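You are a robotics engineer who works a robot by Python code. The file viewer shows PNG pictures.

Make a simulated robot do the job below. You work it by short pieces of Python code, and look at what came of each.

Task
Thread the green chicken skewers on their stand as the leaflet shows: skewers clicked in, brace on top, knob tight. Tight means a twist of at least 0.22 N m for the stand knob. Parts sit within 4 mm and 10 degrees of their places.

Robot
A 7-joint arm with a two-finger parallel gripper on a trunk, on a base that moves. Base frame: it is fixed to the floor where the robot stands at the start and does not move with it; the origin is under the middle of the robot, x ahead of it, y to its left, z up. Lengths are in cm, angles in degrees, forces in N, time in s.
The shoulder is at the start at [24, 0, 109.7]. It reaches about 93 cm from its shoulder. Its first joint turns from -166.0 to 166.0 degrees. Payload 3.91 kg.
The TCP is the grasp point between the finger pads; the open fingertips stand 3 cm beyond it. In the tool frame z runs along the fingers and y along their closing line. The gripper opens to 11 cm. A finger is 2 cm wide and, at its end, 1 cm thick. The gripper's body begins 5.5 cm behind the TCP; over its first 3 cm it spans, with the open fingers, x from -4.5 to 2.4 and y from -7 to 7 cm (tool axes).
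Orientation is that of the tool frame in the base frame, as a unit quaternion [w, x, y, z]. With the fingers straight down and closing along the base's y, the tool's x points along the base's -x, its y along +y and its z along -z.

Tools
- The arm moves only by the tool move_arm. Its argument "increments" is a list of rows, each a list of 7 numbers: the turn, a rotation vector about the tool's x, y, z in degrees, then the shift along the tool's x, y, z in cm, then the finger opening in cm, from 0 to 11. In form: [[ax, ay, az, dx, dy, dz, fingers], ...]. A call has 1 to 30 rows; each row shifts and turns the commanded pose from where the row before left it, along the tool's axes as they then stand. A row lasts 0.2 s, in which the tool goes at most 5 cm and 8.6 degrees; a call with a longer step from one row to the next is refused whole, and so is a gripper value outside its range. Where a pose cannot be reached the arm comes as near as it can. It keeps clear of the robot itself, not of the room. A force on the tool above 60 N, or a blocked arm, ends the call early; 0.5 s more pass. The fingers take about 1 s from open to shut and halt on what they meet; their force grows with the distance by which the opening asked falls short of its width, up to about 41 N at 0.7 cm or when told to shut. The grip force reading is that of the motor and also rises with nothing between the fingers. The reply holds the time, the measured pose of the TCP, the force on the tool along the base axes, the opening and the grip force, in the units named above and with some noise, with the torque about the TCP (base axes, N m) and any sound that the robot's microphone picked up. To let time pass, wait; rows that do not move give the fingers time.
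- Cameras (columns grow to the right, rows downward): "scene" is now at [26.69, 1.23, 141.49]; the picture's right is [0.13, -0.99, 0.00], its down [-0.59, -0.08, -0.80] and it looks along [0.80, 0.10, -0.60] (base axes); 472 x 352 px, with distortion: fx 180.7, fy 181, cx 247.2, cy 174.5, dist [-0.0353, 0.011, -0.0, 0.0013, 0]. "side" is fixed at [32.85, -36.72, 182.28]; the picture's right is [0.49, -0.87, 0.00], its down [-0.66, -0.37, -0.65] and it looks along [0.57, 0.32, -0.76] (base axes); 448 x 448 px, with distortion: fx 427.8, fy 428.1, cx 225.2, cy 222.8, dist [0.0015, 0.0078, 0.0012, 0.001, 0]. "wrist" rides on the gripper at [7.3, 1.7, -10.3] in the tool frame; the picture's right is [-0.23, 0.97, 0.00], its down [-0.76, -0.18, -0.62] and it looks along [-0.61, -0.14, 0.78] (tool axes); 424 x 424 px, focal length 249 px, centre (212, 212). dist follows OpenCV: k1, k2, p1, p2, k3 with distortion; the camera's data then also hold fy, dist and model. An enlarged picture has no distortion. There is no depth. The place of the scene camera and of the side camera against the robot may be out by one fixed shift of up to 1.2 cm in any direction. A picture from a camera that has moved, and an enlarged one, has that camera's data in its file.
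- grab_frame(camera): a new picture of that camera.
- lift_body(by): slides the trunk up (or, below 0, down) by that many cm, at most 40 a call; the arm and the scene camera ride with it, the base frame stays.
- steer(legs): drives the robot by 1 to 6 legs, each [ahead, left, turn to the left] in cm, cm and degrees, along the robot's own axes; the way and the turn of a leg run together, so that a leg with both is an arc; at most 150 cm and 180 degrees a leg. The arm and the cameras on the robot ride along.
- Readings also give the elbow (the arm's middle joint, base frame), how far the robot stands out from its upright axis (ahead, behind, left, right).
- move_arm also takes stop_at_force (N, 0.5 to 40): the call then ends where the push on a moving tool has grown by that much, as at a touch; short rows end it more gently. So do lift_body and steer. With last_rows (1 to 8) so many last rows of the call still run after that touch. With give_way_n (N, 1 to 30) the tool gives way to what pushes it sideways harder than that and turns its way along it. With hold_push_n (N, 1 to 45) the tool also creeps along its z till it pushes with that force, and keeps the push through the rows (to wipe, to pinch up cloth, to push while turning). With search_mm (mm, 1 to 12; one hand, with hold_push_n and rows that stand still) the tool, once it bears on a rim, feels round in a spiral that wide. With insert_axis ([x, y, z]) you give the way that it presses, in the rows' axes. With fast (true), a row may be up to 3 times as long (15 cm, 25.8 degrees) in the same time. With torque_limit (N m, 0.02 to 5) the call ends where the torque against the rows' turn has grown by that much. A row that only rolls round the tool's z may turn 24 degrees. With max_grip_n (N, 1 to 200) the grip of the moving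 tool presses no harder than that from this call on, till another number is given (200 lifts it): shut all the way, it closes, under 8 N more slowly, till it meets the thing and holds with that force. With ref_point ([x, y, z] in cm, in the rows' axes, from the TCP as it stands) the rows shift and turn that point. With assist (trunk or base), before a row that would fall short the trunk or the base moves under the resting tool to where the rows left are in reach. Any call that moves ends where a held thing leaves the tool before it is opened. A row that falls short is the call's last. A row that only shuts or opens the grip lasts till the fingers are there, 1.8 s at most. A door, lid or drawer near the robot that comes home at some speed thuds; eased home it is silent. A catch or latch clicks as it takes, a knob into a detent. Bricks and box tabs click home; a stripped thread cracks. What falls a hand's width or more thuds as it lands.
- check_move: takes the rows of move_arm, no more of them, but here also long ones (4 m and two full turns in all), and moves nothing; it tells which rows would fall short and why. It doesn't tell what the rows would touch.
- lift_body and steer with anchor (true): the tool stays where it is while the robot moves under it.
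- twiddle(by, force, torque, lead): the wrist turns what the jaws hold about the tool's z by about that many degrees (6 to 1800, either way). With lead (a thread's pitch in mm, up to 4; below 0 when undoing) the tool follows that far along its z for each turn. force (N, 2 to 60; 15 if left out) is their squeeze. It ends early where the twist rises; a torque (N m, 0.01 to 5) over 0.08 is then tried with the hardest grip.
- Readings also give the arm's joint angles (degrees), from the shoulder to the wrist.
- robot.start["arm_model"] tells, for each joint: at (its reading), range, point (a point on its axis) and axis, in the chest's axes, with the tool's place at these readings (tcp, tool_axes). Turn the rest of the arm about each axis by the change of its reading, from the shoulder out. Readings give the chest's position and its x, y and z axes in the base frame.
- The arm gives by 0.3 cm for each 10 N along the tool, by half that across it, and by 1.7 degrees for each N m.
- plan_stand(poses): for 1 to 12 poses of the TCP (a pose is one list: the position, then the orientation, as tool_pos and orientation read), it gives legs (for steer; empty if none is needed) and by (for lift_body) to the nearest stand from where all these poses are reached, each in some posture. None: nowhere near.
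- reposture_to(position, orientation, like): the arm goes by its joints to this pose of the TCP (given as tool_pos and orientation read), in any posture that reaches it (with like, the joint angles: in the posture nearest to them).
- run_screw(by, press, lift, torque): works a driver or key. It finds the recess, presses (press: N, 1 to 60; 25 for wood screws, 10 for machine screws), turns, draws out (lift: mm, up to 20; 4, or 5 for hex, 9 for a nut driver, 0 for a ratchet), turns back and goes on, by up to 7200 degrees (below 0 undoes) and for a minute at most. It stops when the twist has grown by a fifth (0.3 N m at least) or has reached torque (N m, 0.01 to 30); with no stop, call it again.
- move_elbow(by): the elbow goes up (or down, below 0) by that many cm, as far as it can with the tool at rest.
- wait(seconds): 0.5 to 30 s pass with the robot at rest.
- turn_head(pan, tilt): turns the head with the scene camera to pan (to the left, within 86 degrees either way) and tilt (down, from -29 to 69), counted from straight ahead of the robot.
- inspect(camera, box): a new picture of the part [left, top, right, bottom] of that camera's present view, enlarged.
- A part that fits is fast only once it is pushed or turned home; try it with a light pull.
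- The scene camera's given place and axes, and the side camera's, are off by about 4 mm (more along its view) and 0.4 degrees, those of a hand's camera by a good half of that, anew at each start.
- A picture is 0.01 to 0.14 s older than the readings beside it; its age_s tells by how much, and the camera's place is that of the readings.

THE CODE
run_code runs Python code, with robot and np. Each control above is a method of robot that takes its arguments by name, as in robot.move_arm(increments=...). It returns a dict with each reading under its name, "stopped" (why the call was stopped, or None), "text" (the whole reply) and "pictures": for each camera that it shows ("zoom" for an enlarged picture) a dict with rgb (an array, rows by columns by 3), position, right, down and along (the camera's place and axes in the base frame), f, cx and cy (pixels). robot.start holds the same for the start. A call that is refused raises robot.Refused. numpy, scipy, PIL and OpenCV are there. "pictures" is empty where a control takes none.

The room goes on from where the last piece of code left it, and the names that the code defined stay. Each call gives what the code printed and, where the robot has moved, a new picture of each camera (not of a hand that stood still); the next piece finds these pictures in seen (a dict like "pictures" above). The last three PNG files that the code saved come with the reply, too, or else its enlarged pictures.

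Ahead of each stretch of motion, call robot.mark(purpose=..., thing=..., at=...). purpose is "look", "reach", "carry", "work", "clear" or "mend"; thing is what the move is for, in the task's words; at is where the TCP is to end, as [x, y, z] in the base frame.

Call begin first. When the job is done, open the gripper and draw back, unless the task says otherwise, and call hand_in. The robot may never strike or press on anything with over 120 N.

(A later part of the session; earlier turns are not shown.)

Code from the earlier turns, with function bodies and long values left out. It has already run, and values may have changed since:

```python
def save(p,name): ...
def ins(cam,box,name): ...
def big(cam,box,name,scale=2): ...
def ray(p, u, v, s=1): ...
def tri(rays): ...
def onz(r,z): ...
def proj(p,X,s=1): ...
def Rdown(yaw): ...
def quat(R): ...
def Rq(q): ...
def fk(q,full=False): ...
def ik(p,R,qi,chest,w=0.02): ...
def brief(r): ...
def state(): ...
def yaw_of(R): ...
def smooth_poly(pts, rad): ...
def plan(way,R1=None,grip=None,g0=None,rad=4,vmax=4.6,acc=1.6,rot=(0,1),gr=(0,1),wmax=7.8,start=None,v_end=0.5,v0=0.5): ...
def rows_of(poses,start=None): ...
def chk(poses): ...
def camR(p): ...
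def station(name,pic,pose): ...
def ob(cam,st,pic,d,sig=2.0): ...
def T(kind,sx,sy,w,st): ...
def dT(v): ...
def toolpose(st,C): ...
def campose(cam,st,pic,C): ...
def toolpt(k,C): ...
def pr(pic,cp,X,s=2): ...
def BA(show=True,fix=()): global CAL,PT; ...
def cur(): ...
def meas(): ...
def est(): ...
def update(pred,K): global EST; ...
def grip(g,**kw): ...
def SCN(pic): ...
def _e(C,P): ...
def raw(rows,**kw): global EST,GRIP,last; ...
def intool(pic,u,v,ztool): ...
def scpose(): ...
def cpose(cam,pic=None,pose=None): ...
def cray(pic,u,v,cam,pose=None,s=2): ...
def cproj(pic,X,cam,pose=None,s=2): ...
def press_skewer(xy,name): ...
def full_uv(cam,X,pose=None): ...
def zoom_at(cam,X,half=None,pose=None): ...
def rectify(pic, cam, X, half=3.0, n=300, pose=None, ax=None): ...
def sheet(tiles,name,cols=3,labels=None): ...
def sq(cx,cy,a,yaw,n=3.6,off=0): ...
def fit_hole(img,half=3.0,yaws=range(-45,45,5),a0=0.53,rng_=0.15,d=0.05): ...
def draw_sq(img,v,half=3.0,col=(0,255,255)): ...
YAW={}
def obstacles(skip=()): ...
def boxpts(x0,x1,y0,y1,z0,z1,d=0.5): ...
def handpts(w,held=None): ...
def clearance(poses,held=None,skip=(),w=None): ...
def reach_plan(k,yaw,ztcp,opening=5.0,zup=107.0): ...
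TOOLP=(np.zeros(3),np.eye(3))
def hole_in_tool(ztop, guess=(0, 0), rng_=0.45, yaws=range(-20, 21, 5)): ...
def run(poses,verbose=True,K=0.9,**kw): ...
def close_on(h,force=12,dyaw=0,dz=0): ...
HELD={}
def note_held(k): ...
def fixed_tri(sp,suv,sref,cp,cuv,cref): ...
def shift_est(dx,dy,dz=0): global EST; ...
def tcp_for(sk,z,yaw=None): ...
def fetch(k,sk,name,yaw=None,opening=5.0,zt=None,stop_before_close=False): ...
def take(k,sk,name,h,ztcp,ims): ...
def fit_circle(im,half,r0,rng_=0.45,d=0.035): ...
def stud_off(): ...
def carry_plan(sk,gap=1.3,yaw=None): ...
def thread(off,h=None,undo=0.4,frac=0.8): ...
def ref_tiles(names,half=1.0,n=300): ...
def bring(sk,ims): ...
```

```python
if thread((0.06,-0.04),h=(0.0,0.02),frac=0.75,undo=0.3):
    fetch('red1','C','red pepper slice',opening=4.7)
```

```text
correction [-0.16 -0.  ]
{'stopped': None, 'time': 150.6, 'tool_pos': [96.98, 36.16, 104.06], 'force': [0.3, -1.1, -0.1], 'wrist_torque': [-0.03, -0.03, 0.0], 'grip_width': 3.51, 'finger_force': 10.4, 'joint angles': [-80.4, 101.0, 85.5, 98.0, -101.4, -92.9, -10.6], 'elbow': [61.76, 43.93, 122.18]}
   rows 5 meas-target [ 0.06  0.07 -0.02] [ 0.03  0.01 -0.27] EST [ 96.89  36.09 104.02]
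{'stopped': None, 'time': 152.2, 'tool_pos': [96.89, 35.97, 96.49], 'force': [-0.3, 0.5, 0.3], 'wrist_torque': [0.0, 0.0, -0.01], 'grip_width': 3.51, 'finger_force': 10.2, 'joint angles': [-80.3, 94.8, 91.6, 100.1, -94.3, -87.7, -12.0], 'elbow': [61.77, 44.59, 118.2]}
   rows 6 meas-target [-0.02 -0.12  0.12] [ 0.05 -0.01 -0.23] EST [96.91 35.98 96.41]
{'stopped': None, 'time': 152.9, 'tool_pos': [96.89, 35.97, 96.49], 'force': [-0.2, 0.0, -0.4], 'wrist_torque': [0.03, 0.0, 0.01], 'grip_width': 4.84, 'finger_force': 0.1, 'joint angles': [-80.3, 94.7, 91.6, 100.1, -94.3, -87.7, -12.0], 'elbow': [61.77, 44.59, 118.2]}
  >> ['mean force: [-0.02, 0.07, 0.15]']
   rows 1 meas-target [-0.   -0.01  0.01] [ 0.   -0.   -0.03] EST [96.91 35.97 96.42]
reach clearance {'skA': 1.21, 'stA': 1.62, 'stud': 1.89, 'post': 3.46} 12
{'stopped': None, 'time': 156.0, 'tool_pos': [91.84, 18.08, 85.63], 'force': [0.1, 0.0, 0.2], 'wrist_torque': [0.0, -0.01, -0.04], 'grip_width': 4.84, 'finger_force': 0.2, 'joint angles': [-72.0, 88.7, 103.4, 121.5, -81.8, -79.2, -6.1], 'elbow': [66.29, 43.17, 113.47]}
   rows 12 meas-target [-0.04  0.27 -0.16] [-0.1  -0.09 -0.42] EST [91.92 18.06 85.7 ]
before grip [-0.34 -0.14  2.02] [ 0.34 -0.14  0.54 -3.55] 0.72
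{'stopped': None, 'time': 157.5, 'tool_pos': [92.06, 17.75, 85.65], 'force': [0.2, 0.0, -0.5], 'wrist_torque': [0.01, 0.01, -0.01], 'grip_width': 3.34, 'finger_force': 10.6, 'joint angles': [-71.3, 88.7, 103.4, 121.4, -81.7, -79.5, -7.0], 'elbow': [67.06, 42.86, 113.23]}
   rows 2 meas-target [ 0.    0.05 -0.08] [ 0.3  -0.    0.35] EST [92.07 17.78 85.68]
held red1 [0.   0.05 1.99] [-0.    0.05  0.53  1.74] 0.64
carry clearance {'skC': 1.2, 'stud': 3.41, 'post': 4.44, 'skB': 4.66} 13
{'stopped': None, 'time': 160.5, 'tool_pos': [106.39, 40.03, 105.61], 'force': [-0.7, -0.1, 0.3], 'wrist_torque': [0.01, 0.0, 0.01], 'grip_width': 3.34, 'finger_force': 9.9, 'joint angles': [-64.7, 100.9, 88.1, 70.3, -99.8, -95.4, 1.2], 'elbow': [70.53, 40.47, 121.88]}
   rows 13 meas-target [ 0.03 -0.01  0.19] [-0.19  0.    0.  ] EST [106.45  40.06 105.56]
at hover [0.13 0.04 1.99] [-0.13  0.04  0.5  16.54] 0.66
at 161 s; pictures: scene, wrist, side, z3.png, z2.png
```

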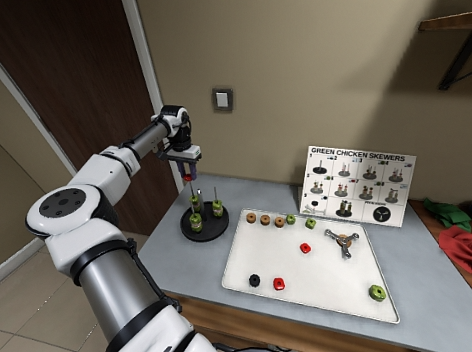

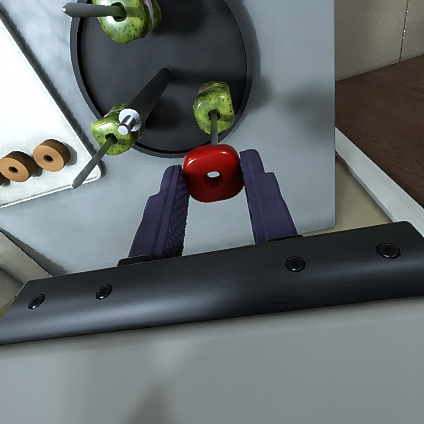

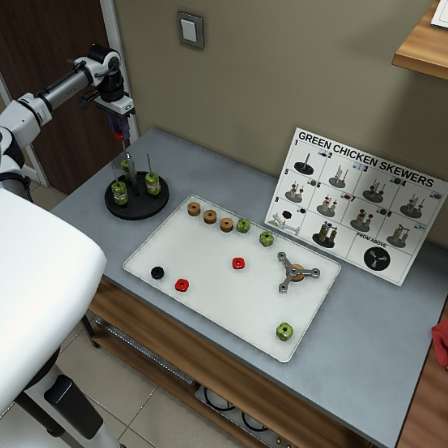

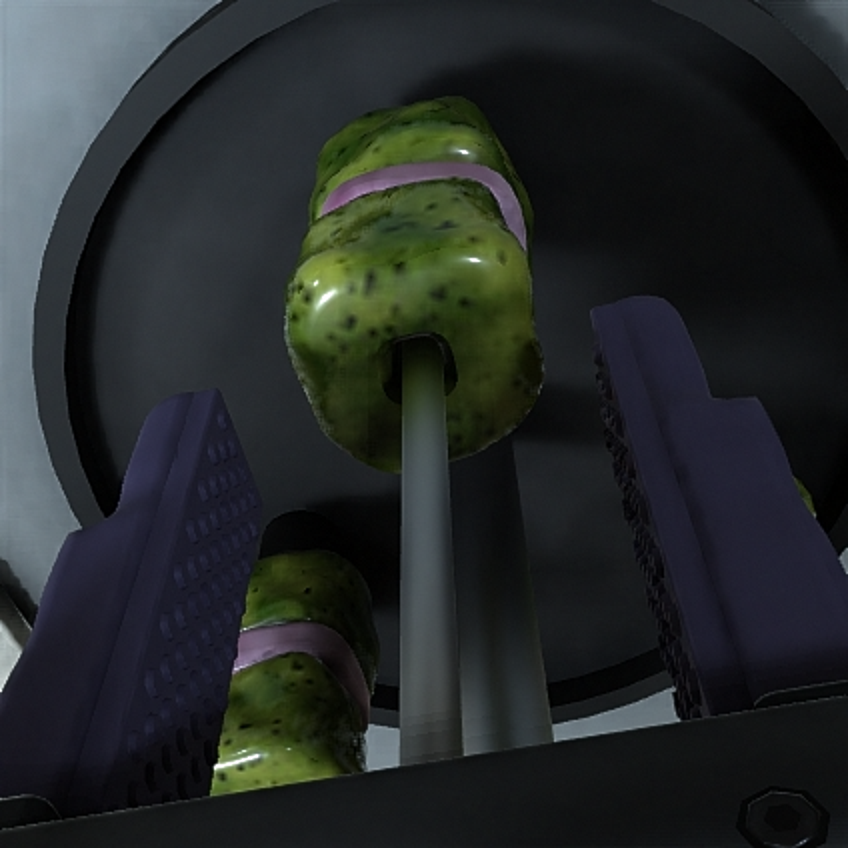

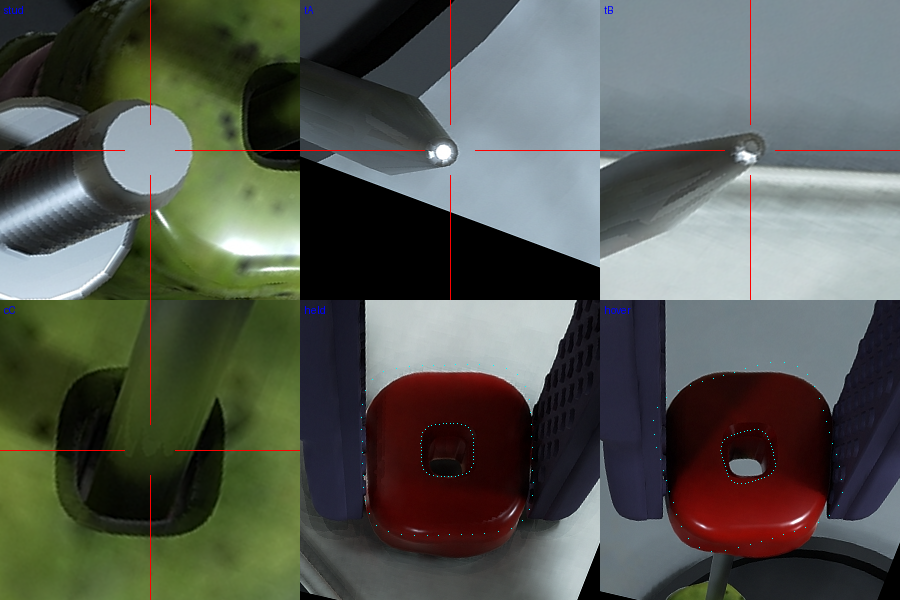

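```python
if thread((0.0,0.03),h=(0.02,0.04),frac=0.7,undo=0.3):
    fetch('red2','B','red pepper slice')
```

```text
correction [-0.01  0.05]
{'stopped': None, 'time': 162.1, 'tool_pos': [106.47, 40.02, 103.15], 'force': [0.7, 0.5, -0.5], 'wrist_torque': [-0.02, 0.03, 0.0], 'grip_width': 3.34, 'finger_force': 10.8, 'joint angles': [-65.3, 98.7, 88.8, 71.7, -98.0, -93.8, 0.7], 'elbow': [70.4, 40.81, 120.79]}
   rows 5 meas-target [ 0.   -0.01  0.05] [-0.14  0.02 -0.03] EST [106.45  40.06 103.04]
{'stopped': None, 'time': 163.6, 'tool_pos': [106.36, 40.06, 96.27], 'force': [3.1, 1.5, 1.9], 'wrist_torque': [0.0, -0.05, 0.02], 'grip_width': 3.34, 'finger_force': 11.2, 'joint angles': [-66.0, 93.7, 92.3, 73.8, -94.3, -88.6, -0.2], 'elbow': [70.18, 41.3, 117.23]}
   rows 5 meas-target [-0.06  0.03  0.  ] [-0.13 -0.2   0.08] EST [106.39  40.08  96.3 ]
{'stopped': None, 'time': 164.3, 'tool_pos': [106.3, 40.09, 96.12], 'force': [0.9, -0.4, 0.0], 'wrist_torque': [0.01, 0.0, -0.01], 'grip_width': 4.75, 'finger_force': 0.1, 'joint angles': [-66.0, 93.7, 92.4, 73.8, -94.2, -88.6, -0.2], 'elbow': [70.06, 41.2, 117.01]}
  >> ['mean force: [0.9, 0.13, 0.41]']
   rows 1 meas-target [-0.06  0.02 -0.11] [-0.01 -0.03 -0.05] EST [106.34  40.1   96.2 ]
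reach clearance {'stC': 0.36, 'skC': 0.98, 'stud': 1.34, 'post': 1.5} 17
NOT MOVED every row is in reach
at 164 s; pictures: scene, wrist, side, z3.png
```

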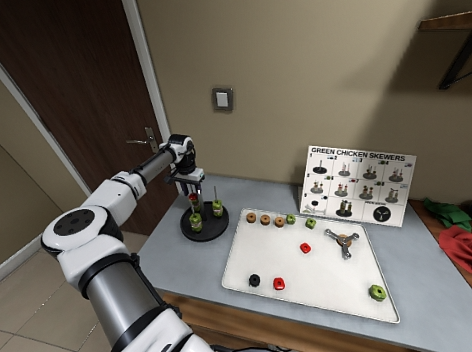

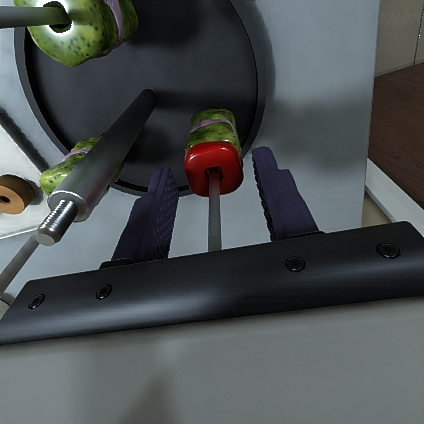

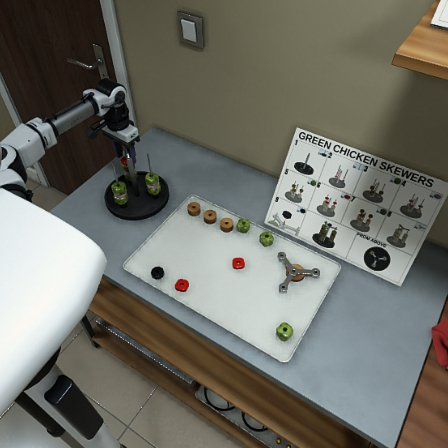

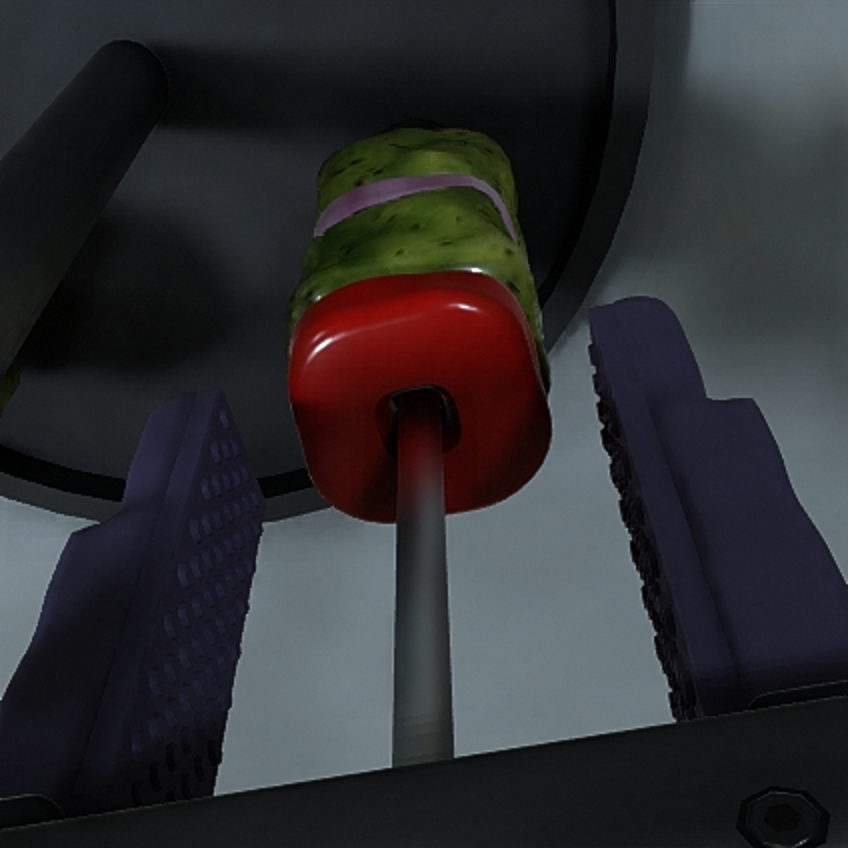

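```python
_obst=obstacles
def obstacles(skip=()):
    p=cur()[0]
    return [(n,c,1.72 if (n[:2]=='st' and n!='stud' and np.linalg.norm(c-p[:2])<1) else r,z) for n,c,r,z in _obst(skip)]
fetch('red2','B','red pepper slice')
```

```text
reach clearance {'stC': 0.66, 'skC': 0.98, 'stud': 1.34, 'post': 1.5} 17
{'stopped': None, 'time': 168.4, 'tool_pos': [81.33, 4.13, 85.83], 'force': [0.0, -0.1, 0.2], 'wrist_torque': [0.0, 0.0, 0.0], 'grip_width': 5.06, 'finger_force': 0.0, 'joint angles': [-56.1, 95.3, 109.9, 140.5, -78.3, -73.7, -96.7], 'elbow': [75.02, 37.98, 117.23]}
   rows 17 meas-target [-0.09  0.08 -0.  ] [0.29 0.48 0.08] EST [81.37  4.18 85.85]
before grip [-0.18 -0.15  2.17] [ 0.18 -0.15  0.54  3.03] 0.73
{'stopped': None, 'time': 170.1, 'tool_pos': [81.57, 4.26, 85.77], 'force': [0.1, -1.1, -0.4], 'wrist_torque': [-0.02, -0.01, -0.03], 'grip_width': 3.37, 'finger_force': 10.2, 'joint angles': [-56.4, 95.1, 110.0, 140.6, -77.3, -73.3, -96.8], 'elbow': [74.97, 38.03, 117.53]}
   rows 2 meas-target [-0.02  0.09 -0.07] [-0.22 -0.22 -0.07] EST [81.55  4.16 85.69]
held red2 [ 0.08 -0.03  2.  ] [-0.08 -0.03  0.53  9.56] 0.78
carry clearance {'skB': 1.2, 'knob': 2.77, 'stud': 3.45, 'post': 4.47} 14
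{'stopped': None, 'time': 173.3, 'tool_pos': [105.4, 29.64, 105.69], 'force': [0.6, 0.7, -0.2], 'wrist_torque': [0.01, -0.01, -0.01], 'grip_width': 3.34, 'finger_force': 10.9, 'joint angles': [-64.1, 102.9, 87.5, 85.7, -102.6, -93.5, -14.7], 'elbow': [70.74, 39.84, 123.47]}
   rows 14 meas-target [ 0.29 -0.19  0.24] [ 0.13  0.02 -0.12] EST [105.41  29.66 105.62]
at hover [0.11 0.   2.  ] [-0.11  0.    0.55  0.28] 0.7
at 173 s; pictures: scene, wrist, side, z2.png
```

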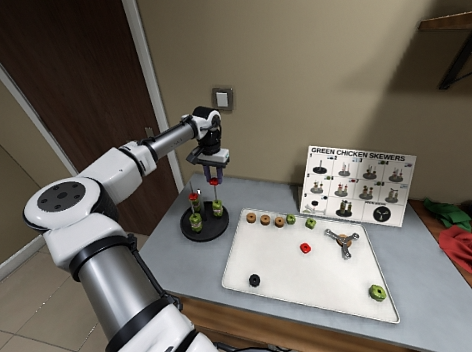

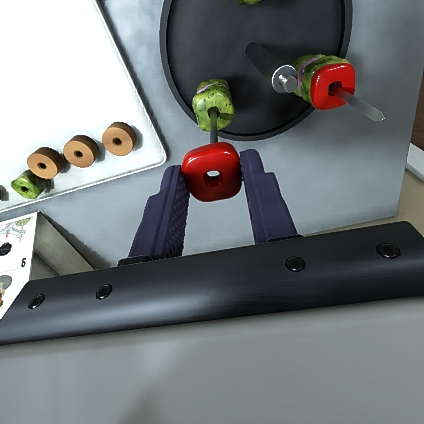

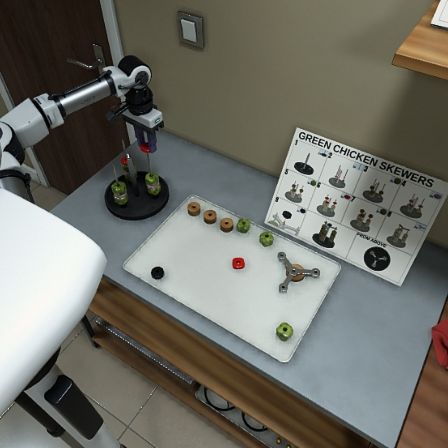

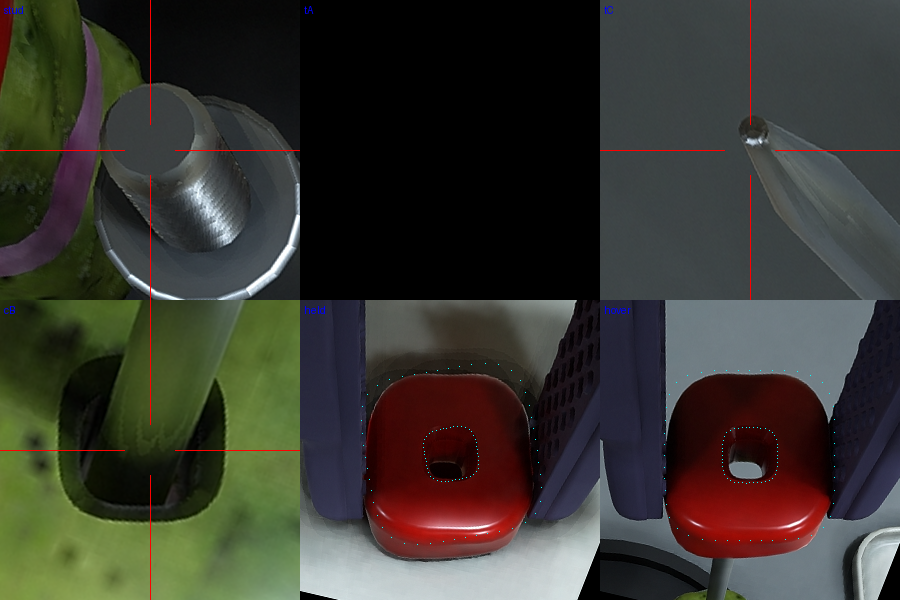

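```python
if thread((0.13,0.0),h=(0.1,0.0),frac=0.7,undo=0.3):
    fetch('red3','A','red pepper slice',yaw=YAW['red3']-90)
```

```text
correction [-0.11  0.14]
{'stopped': None, 'time': 174.8, 'tool_pos': [105.29, 29.74, 102.98], 'force': [1.0, 0.0, 0.0], 'wrist_torque': [0.01, 0.02, 0.01], 'grip_width': 3.34, 'finger_force': 9.8, 'joint angles': [-64.5, 100.6, 88.8, 86.9, -100.4, -91.9, -15.2], 'elbow': [70.83, 40.24, 121.5]}
   rows 5 meas-target [ 0.11 -0.02 -0.  ] [ 0.1   0.08 -0.13] EST [105.2   29.76 103.05]
{'stopped': None, 'time': 176.3, 'tool_pos': [105.25, 29.79, 96.25], 'force': [-0.2, -0.8, -0.2], 'wrist_torque': [-0.01, 0.0, -0.02], 'grip_width': 3.34, 'finger_force': 10.5, 'joint angles': [-64.5, 96.1, 93.9, 88.6, -96.2, -86.4, -16.1], 'elbow': [70.76, 40.53, 118.75]}
   rows 5 meas-target [ 0.07  0.01 -0.06] [ 0.11 -0.03 -0.06] EST [105.3   29.72  96.25]
{'stopped': None, 'time': 177.0, 'tool_pos': [105.25, 29.79, 96.25], 'force': [0.4, 0.5, 0.6], 'wrist_torque': [0.02, -0.02, -0.03], 'grip_width': 4.75, 'finger_force': 0.1, 'joint angles': [-64.5, 96.1, 93.8, 88.6, -96.1, -86.4, -16.1], 'elbow': [70.76, 40.53, 118.75]}
  >> ['mean force: [0.08, -0.21, -0.21]']
   rows 1 meas-target [ 0.01  0.   -0.01] [ 0.01 -0.   -0.01] EST [105.3   29.72  96.24]
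reach clearance {'stB': 0.68, 'skB': 1.03, 'stud': 1.48, 'post': 1.81} 15
{'stopped': None, 'time': 180.6, 'tool_pos': [95.51, -5.75, 85.83], 'force': [-1.0, -0.3, 0.4], 'wrist_torque': [0.0, -0.02, 0.04], 'grip_width': 5.12, 'finger_force': 0.1, 'joint angles': [-34.6, 90.1, 102.5, 110.7, -85.8, -78.5, -26.2], 'elbow': [83.95, 27.52, 113.96]}
   rows 15 meas-target [ 0.25 -0.13  0.07] [0.22 0.23 0.32] EST [95.5  -5.76 85.91]
before grip [ 0.22 -0.07  2.23] [-0.22 -0.07  0.53 -7.04] 0.69
{'stopped': None, 'time': 182.3, 'tool_pos': [95.27, -5.55, 85.72], 'force': [-0.3, -0.1, -0.2], 'wrist_torque': [-0.01, -0.03, -0.02], 'grip_width': 3.29, 'finger_force': 10.7, 'joint angles': [-35.3, 89.9, 102.7, 111.6, -85.1, -78.1, -26.5], 'elbow': [83.4, 27.9, 113.95]}
   rows 2 meas-target [ 0.07  0.1  -0.01] [-0.16 -0.13  0.01] EST [95.36 -5.55 85.74]
held red3 [-0.08  0.03  2.06] [ 0.08  0.03  0.52 -7.88] 0.62
carry clearance {'skA': 1.2, 'stud': 4.31, 'post': 4.95, 'ch2': 6.95} 16
{'stopped': None, 'time': 185.9, 'tool_pos': [96.5, 36.07, 105.37], 'force': [0.4, 0.0, -1.2], 'wrist_torque': [0.0, -0.01, -0.01], 'grip_width': 3.29, 'finger_force': 10.4, 'joint angles': [-80.7, 101.2, 84.0, 98.1, -101.9, -94.2, -10.6], 'elbow': [61.38, 44.21, 122.29]}
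   rows 16 meas-target [-0.22  0.02 -0.16] [-0.02 -0.14 -0.35] EST [ 96.57  36.11 105.32]
at hover [-0.06  0.02  2.06] [ 0.06  0.02  0.53 -9.37] 0.8
at 186 s; pictures: scene, wrist, side, z3.png, z2.png
```

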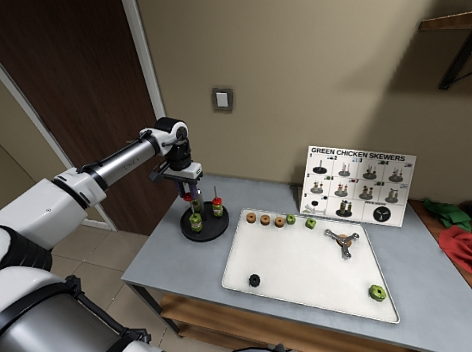

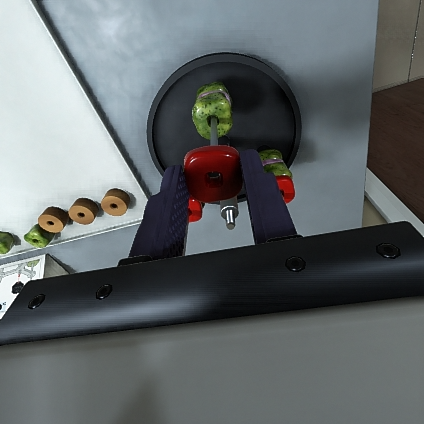

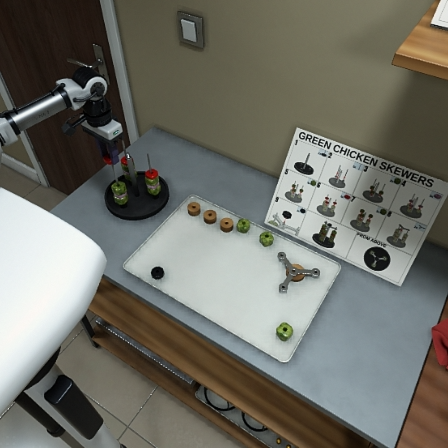

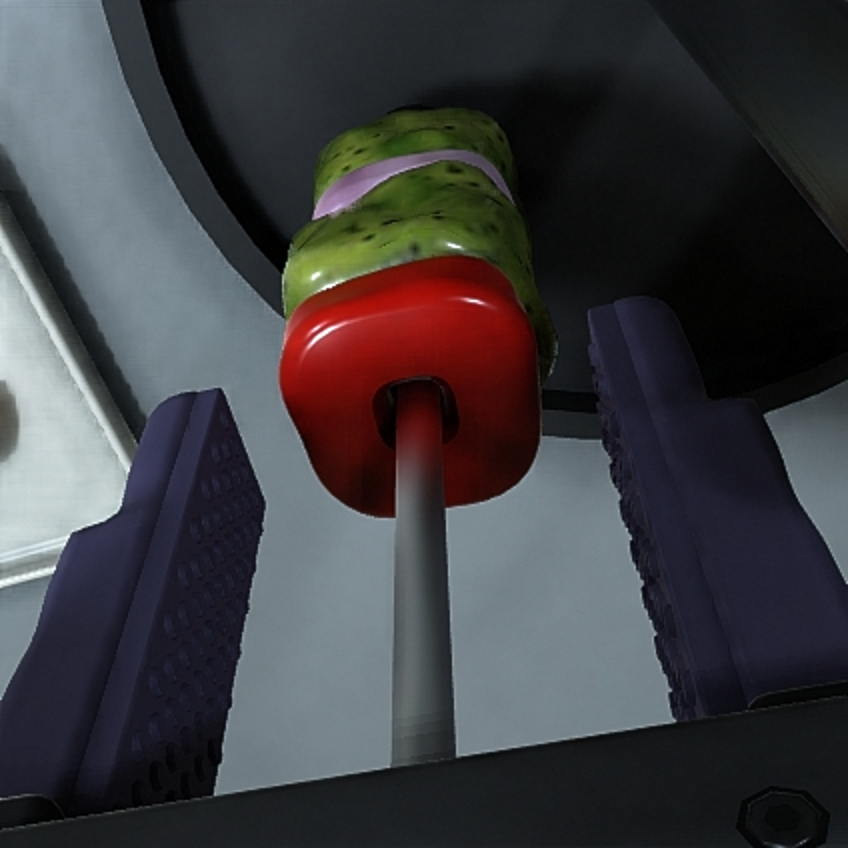

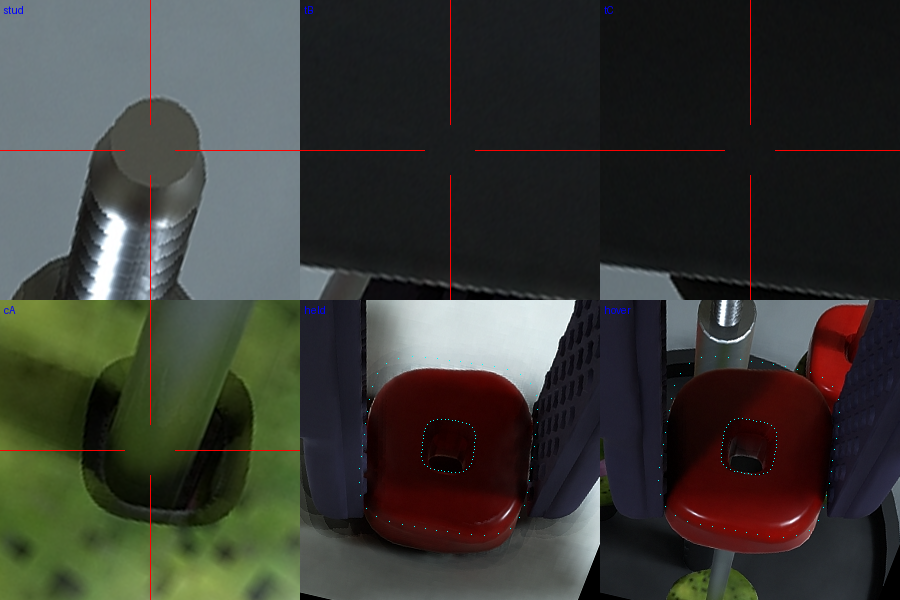

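```python
if thread((0.04,-0.04),h=(-0.06,0.02),frac=0.7,undo=0.25):
    fetch('ch2','C','green chicken piece')
```

```text
correction [ 0.26 -0.05]
{'stopped': None, 'time': 187.3, 'tool_pos': [96.69, 36.13, 103.11], 'force': [-0.1, 0.0, -1.3], 'wrist_torque': [0.01, 0.03, 0.03], 'grip_width': 3.29, 'finger_force': 10.4, 'joint angles': [-80.6, 100.0, 86.1, 98.8, -100.5, -92.2, -11.4], 'elbow': [61.52, 44.53, 121.5]}
   rows 5 meas-target [-0.02  0.02  0.04] [-0.04 -0.09  0.17] EST [ 96.71  36.11 103.11]
{'stopped': None, 'time': 188.9, 'tool_pos': [96.69, 36.08, 96.23], 'force': [0.3, -0.7, -0.6], 'wrist_torque': [0.01, -0.01, -0.01], 'grip_width': 3.29, 'finger_force': 11.0, 'joint angles': [-80.8, 94.8, 91.7, 100.4, -94.4, -87.4, -12.2], 'elbow': [61.53, 44.82, 118.16]}
   rows 6 meas-target [ 0.13 -0.01 -0.08] [-0.03 -0.13  0.08] EST [96.76 36.12 96.23]
{'stopped': None, 'time': 189.7, 'tool_pos': [96.69, 36.08, 96.22], 'force': [-0.2, -0.6, 0.2], 'wrist_torque': [0.0, 0.02, -0.01], 'grip_width': 4.82, 'finger_force': 0.1, 'joint angles': [-80.8, 94.8, 91.7, 100.4, -94.4, -87.4, -12.2], 'elbow': [61.53, 44.82, 118.16]}
  >> ['mean force: [0.06, -0.01, -0.09]']
   rows 1 meas-target [ 0.01 -0.   -0.02] [-0.   -0.01  0.01] EST [96.77 36.12 96.22]
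reach clearance {'stA': 0.71, 'skA': 1.01, 'stud': 1.83, 'ch1': 2.28} 17
{'stopped': None, 'time': 193.5, 'tool_pos': [106.26, -8.95, 86.56], 'force': [-0.4, -0.7, -0.6], 'wrist_torque': [0.02, -0.02, -0.04], 'grip_width': 4.92, 'finger_force': 0.0, 'joint angles': [-22.8, 88.6, 100.4, 85.3, -89.7, -79.6, -28.1], 'elbow': [86.77, 20.68, 113.7]}
   rows 17 meas-target [-0.12 -0.01 -0.16] [0.03 0.2  0.03] EST [106.26  -8.93  86.55]
before grip [-0.12  0.11  1.26] [ 0.12  0.11  0.54 -3.94] 0.85
{'stopped': None, 'time': 195.0, 'tool_pos': [106.46, -8.84, 86.89], 'force': [0.7, -0.4, 0.1], 'wrist_torque': [-0.04, -0.01, 0.01], 'grip_width': 3.53, 'finger_force': 11.0, 'joint angles': [-22.9, 88.7, 100.1, 85.0, -89.8, -79.8, -27.7], 'elbow': [86.9, 20.86, 113.89]}
   rows 2 meas-target [0.07 0.05 0.13] [-0.01  0.12  0.02] EST [106.49  -8.87  86.81]
held ch2 [-0.02  0.    1.52] [ 0.02  0.    0.54 -1.86] 0.87
carry clearance {'skC': 1.2, 'ch1': 2.91, 'brace': 3.31, 'stud': 3.71} 17
{'stopped': None, 'time': 198.9, 'tool_pos': [106.02, 40.05, 106.68], 'force': [-0.9, 0.0, 0.1], 'wrist_torque': [0.03, 0.0, -0.01], 'grip_width': 3.53, 'finger_force': 11.0, 'joint angles': [-65.3, 101.8, 87.6, 70.7, -100.6, -96.1, 1.3], 'elbow': [70.33, 40.44, 122.66]}
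   rows 17 meas-target [-0.37 -0.08  0.13] [-0.2   0.02 -0.12] EST [106.08  40.04 106.64]
at hover [0.04 0.   1.52] [-0.04  0.    0.53 -0.99] 0.86
at 199 s; pictures: scene, wrist, side, z3.png, z2.png
```

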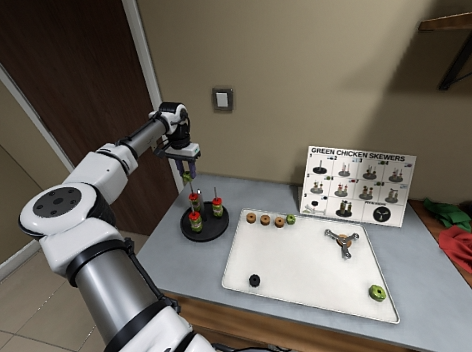

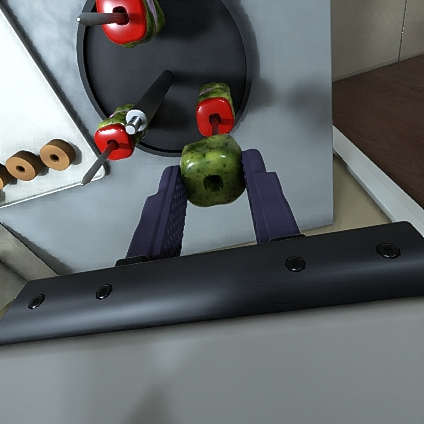

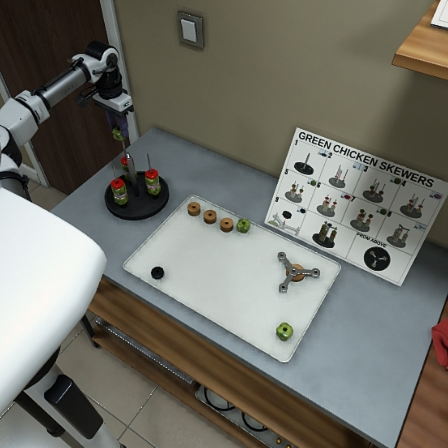

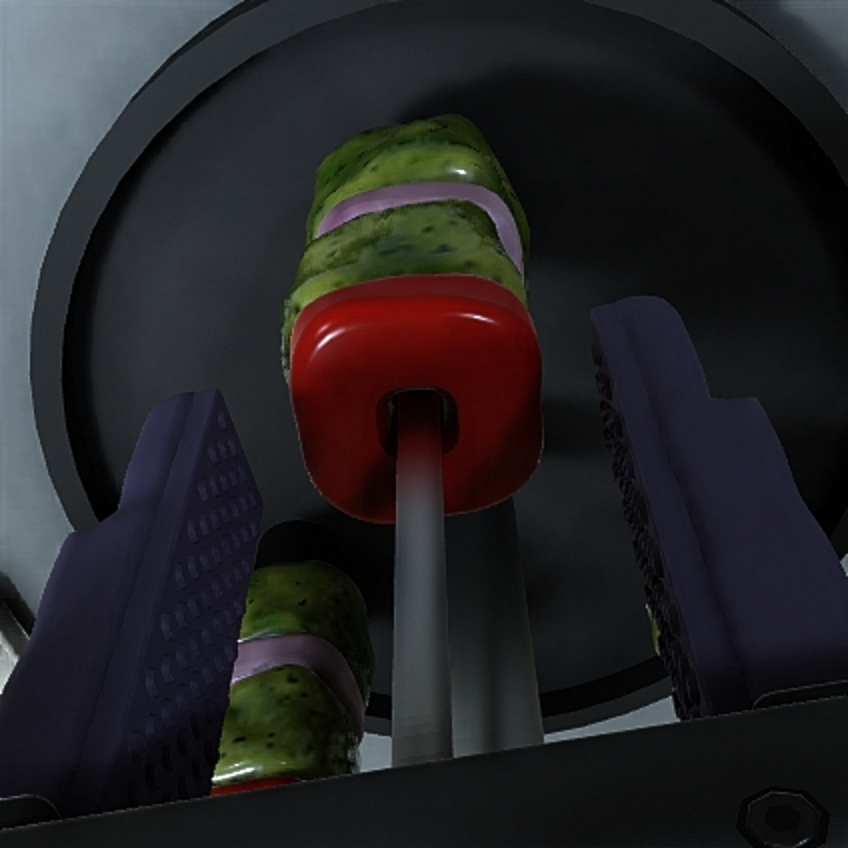

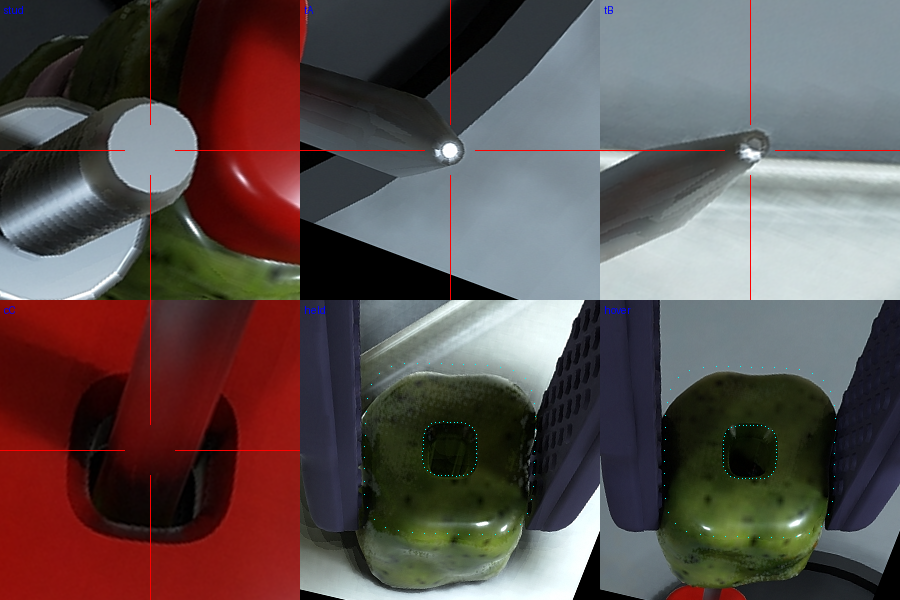

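```python
if thread((0.02,-0.01),h=(0.03,0.0),frac=0.72,undo=0.15):
    fetch('ch1','B','green chicken piece',yaw=YAW['ch1']-90)
```

```text
correction [0.4  0.06]
{'stopped': None, 'time': 200.4, 'tool_pos': [106.59, 40.12, 104.04], 'force': [0.0, -0.4, 0.0], 'wrist_torque': [-0.02, 0.01, -0.02], 'grip_width': 3.53, 'finger_force': 10.9, 'joint angles': [-65.0, 99.6, 88.6, 71.2, -98.5, -94.5, 0.7], 'elbow': [70.69, 40.67, 121.67]}
   rows 5 meas-target [ 0.23 -0.02 -0.17] [0.11 0.1  0.14] EST [106.35  40.1  104.17]
{'stopped': None, 'time': 201.9, 'tool_pos': [106.59, 40.02, 98.1], 'force': [-1.8, 0.4, -0.1], 'wrist_torque': [0.02, 0.01, 0.0], 'grip_width': 3.53, 'finger_force': 10.7, 'joint angles': [-65.1, 95.2, 91.9, 72.5, -95.4, -90.0, 0.0], 'elbow': [70.85, 40.89, 118.26]}
   rows 5 meas-target [ 0.37 -0.05 -0.01] [0.12 0.17 0.16] EST [106.62  40.04  98.02]
{'stopped': None, 'time': 202.4, 'tool_pos': [106.6, 39.99, 98.1], 'force': [0.0, -0.7, 0.8], 'wrist_torque': [0.0, 0.01, 0.0], 'grip_width': 4.85, 'finger_force': 0.1, 'joint angles': [-65.2, 95.2, 91.8, 72.6, -95.4, -90.0, 0.0], 'elbow': [70.68, 40.95, 118.07]}
  >> ['mean force: [-0.47, 0.05, 0.02]']
   rows 1 meas-target [ 0.05 -0.03 -0.  ] [0.02 0.01 0.01] EST [106.67  40.01  98.01]
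reach clearance {'stC': 0.62, 'post': 1.78, 'skC': 1.82, 'stud': 2.18} 17
{'stopped': None, 'time': 206.6, 'tool_pos': [107.52, -0.48, 86.85], 'force': [-0.2, 0.6, 0.5], 'wrist_torque': [-0.01, 0.0, 0.03], 'grip_width': 5.22, 'finger_force': 0.1, 'joint angles': [-33.2, 86.9, 98.6, 88.0, -87.2, -81.2, 19.4], 'elbow': [84.57, 26.69, 112.83]}
   rows 17 meas-target [0.1  0.31 0.11] [-0.21 -0.01  0.22] EST [107.58  -0.52  86.8 ]
before grip [-0.39 -0.04  1.47] [  0.39  -0.04   0.51 -29.25] 0.65
{'stopped': None, 'time': 208.3, 'tool_pos': [107.6, -1.06, 86.73], 'force': [0.1, -0.3, 0.4], 'wrist_torque': [0.0, -0.03, 0.0], 'grip_width': 3.52, 'finger_force': 10.5, 'joint angles': [-32.4, 86.7, 98.7, 87.6, -86.7, -81.3, 18.9], 'elbow': [84.55, 26.33, 112.81]}
   rows 2 meas-target [-0.09 -0.12 -0.05] [ 0.35 -0.21 -0.05] EST [107.57  -1.02  86.65]
held ch1 [-0.03  0.13  1.33] [ 0.03  0.13  0.52 10.3 ] 0.49
carry clearance {'skB': 1.2, 'holder': 1.76, 'stud': 3.82, 'post': 4.58} 16
{'stopped': None, 'time': 211.9, 'tool_pos': [105.01, 29.67, 106.32], 'force': [0.1, 0.5, -0.2], 'wrist_torque': [-0.01, 0.01, 0.01], 'grip_width': 3.52, 'finger_force': 10.8, 'joint angles': [-64.3, 102.2, 85.8, 85.7, -102.1, -95.2, -14.5], 'elbow': [70.8, 40.0, 123.1]}
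   rows 16 meas-target [ 0.06 -0.01 -0.03] [-0.16  0.23 -0.41] EST [105.07  29.67 106.3 ]
at hover [0.31 0.06 1.33] [-0.31  0.06  0.49 23.16] 0.7
at 212 s; pictures: scene, wrist, side, z3.png, z2.png
```

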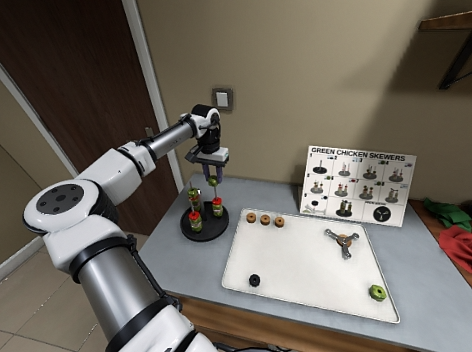

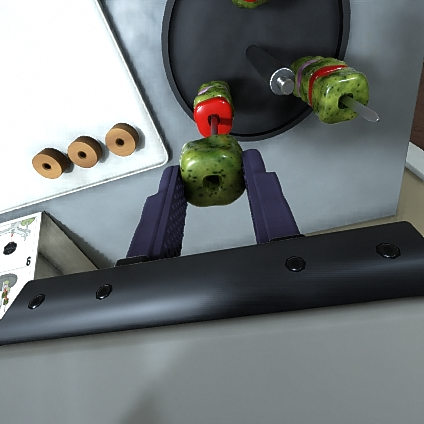

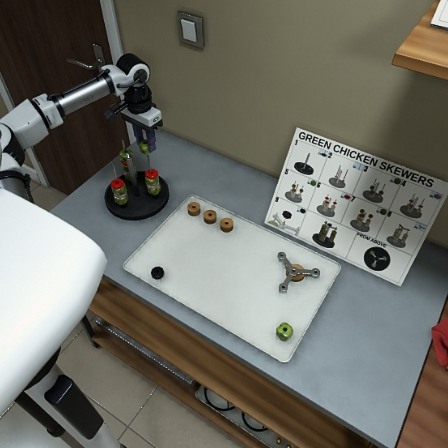

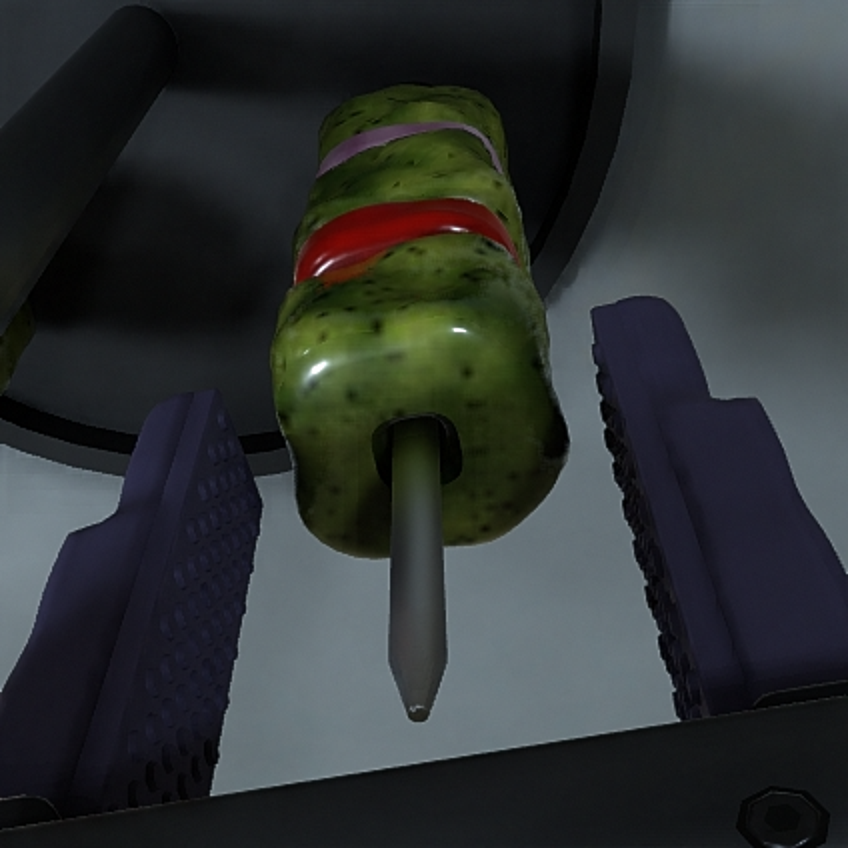

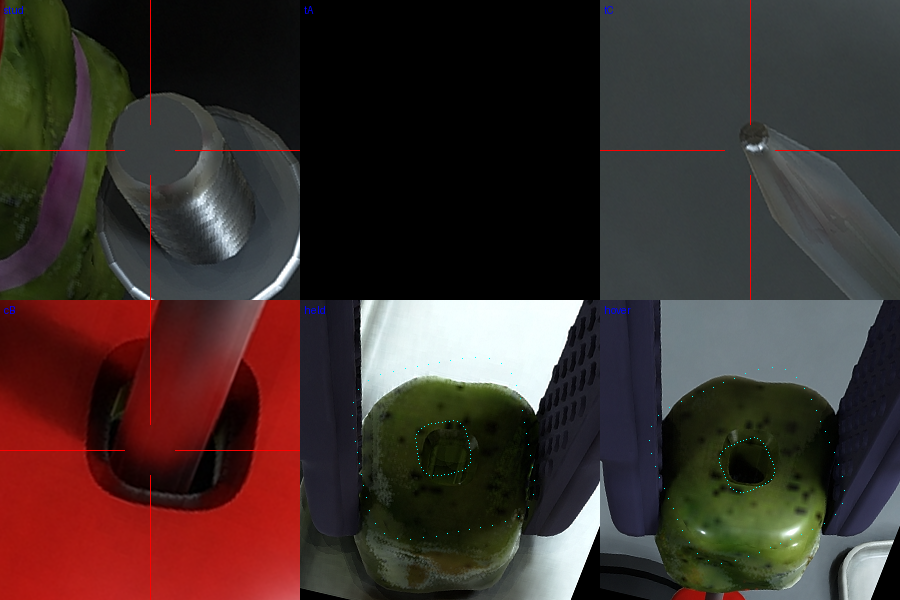

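```python
X=np.array([0,0,HELD['zt']]);pic=zoom_at('wrist',X,half=36,pose=TOOLP)
im=rectify(pic,'wrist',X,half=1.5,n=600,pose=TOOLP,ax=(np.array([-1.,0,0]),np.array([0,1.,0])))
im=(255*(im/255.)**0.55).astype(np.uint8);im[300,::4]=(255,0,0);im[::4,300]=(255,0,0)
sheet([im],'z1.png',1)
```

```text
at 212 s; pictures: z1.png
```

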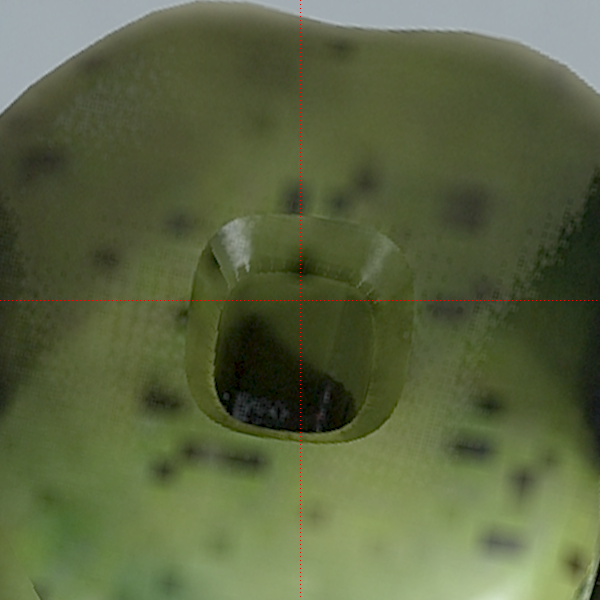

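```python
if thread((0.08,-0.04),h=(0.145,0.0),frac=0.62,undo=0.25):
    fetch('chG','A','green chicken piece')
```

```text
correction [0.22 0.08]
{'stopped': None, 'time': 213.3, 'tool_pos': [105.09, 29.7, 103.92], 'force': [-0.4, -0.6, -0.9], 'wrist_torque': [0.0, 0.02, 0.03], 'grip_width': 3.52, 'finger_force': 10.8, 'joint angles': [-64.6, 100.1, 87.0, 86.9, -99.8, -93.3, -15.5], 'elbow': [70.62, 40.46, 121.51]}
   rows 5 meas-target [ 0.04 -0.02 -0.09] [ 0.03 -0.32  0.1 ] EST [105.13  29.76 103.98]
{'stopped': None, 'time': 214.6, 'tool_pos': [105.13, 29.65, 97.93], 'force': [6.4, 0.9, 1.2], 'wrist_torque': [0.0, -0.13, 0.0], 'grip_width': 3.52, 'finger_force': 10.6, 'joint angles': [-65.2, 95.4, 90.9, 89.3, -95.2, -88.7, -16.7], 'elbow': [70.3, 41.02, 118.45]}
   rows 5 meas-target [ 0.11 -0.13  0.07] [ 0.07 -0.61  0.18] EST [105.17  29.62  97.89]
{'stopped': None, 'time': 215.6, 'tool_pos': [105.08, 29.67, 97.97], 'force': [0.3, -0.7, -1.2], 'wrist_torque': [-0.01, 0.0, -0.01], 'grip_width': 4.83, 'finger_force': 0.1, 'joint angles': [-65.3, 95.4, 90.8, 89.4, -95.1, -88.6, -16.7], 'elbow': [70.3, 41.02, 118.45]}
  >> ['mean force: [1.02, 0.45, 0.07]']
   rows 1 meas-target [-0.07  0.04 -0.03] [ 0.01 -0.14  0.01] EST [105.11  29.66  97.86]
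reach clearance {'stB': 0.54, 'post': 1.68, 'skB': 1.75, 'stud': 2.06} 19
NOT MOVED every row is in reach
at 216 s; pictures: scene, wrist, side, z3.png
```

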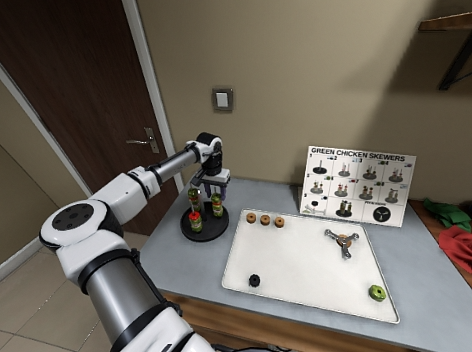

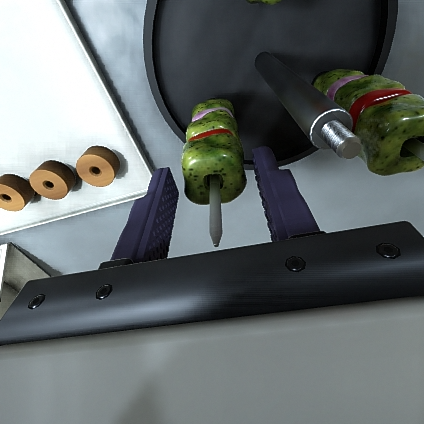

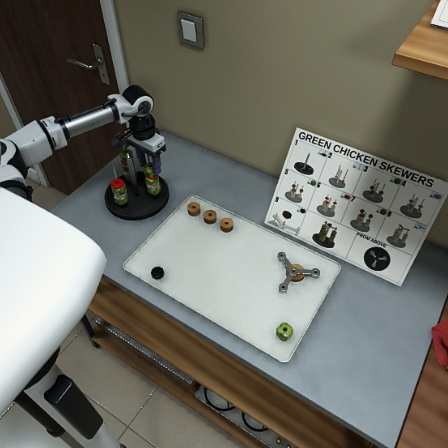

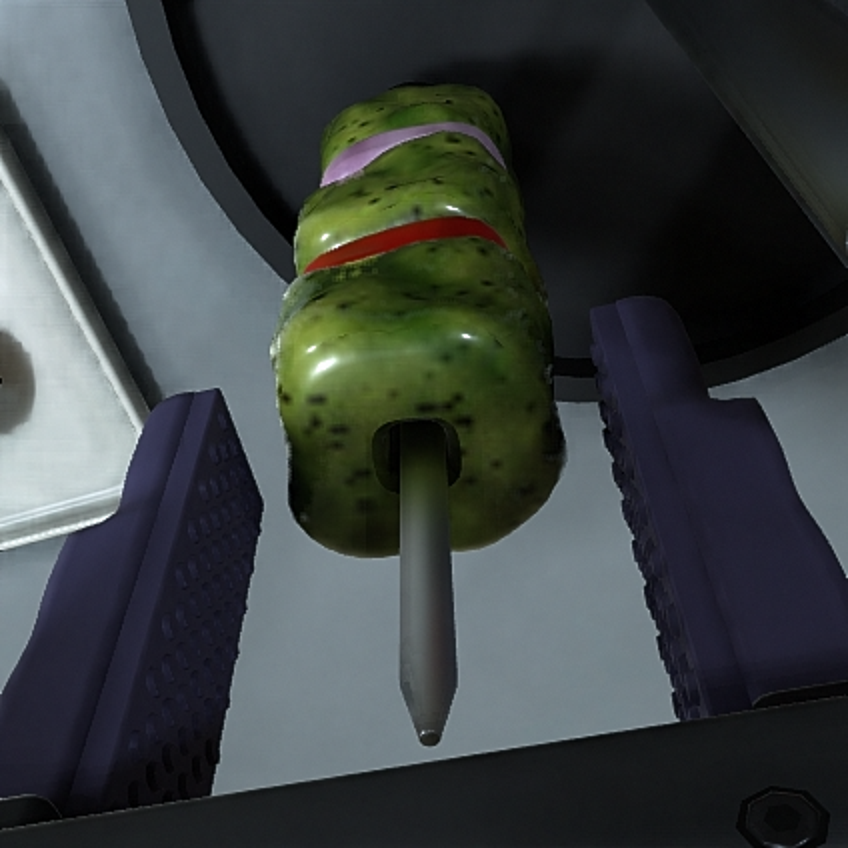

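```python
def obstacles(skip=()):
    p=cur()[0]
    return [(n,c,1.55 if (n[:2]=='st' and n!='stud' and np.linalg.norm(c-p[:2])<1) else r,z) for n,c,r,z in _obst(skip)]
fetch('chG','A','green chicken piece')
s16=big('side',[98,135,178,215],'z1.png')
```

```text
reach clearance {'stB': 0.71, 'post': 1.68, 'skB': 1.75, 'stud': 2.06} 19
{'stopped': None, 'time': 219.9, 'tool_pos': [81.97, -25.66, 86.63], 'force': [-0.1, -0.2, 0.3], 'wrist_torque': [0.02, 0.0, 0.0], 'grip_width': 5.02, 'finger_force': 0.1, 'joint angles': [-3.6, 92.4, 103.5, 110.2, -87.9, -76.5, -96.9], 'elbow': [88.6, 8.84, 115.78]}
   rows 19 meas-target [-0.28 -0.12 -0.06] [0.03 0.29 0.21] EST [ 82.02 -25.69  86.64]
before grip [-0.24  0.17  1.35] [0.24 0.17 0.54 4.89] 0.78
{'stopped': None, 'time': 221.5, 'tool_pos': [82.31, -25.43, 86.78], 'force': [1.0, 1.0, -0.7], 'wrist_torque': [0.03, -0.02, 0.02], 'grip_width': 3.52, 'finger_force': 10.9, 'joint angles': [-4.1, 92.5, 103.4, 110.1, -88.0, -76.6, -96.0], 'elbow': [88.51, 9.08, 115.53]}
   rows 2 meas-target [0.03 0.14 0.05] [ 0.    0.28 -0.16] EST [ 82.31 -25.44  86.74]
held chG [ 0.06 -0.04  1.45] [-0.06 -0.04  0.53 -3.47] 0.77
carry clearance {'skA': 1.2, 'stud': 4.17, 'post': 4.84, 'skC': 7.8} 20
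{'stopped': None, 'time': 225.9, 'tool_pos': [96.97, 36.05, 106.39], 'force': [-0.4, -0.3, 0.0], 'wrist_torque': [-0.02, -0.02, 0.03], 'grip_width': 3.52, 'finger_force': 11.0, 'joint angles': [-79.5, 98.8, 80.6, 96.9, -100.2, -98.1, -11.3], 'elbow': [62.16, 44.23, 121.13]}
   rows 20 meas-target [ 0.03 -0.1  -0.06] [-0.22  0.02 -0.05] EST [ 96.94  36.06 106.4 ]
at hover [ 0.04 -0.    1.45] [-0.04 -0.    0.54  2.32] 0.9
at 226 s; pictures: scene, wrist, side, z2.png, z1.png
```

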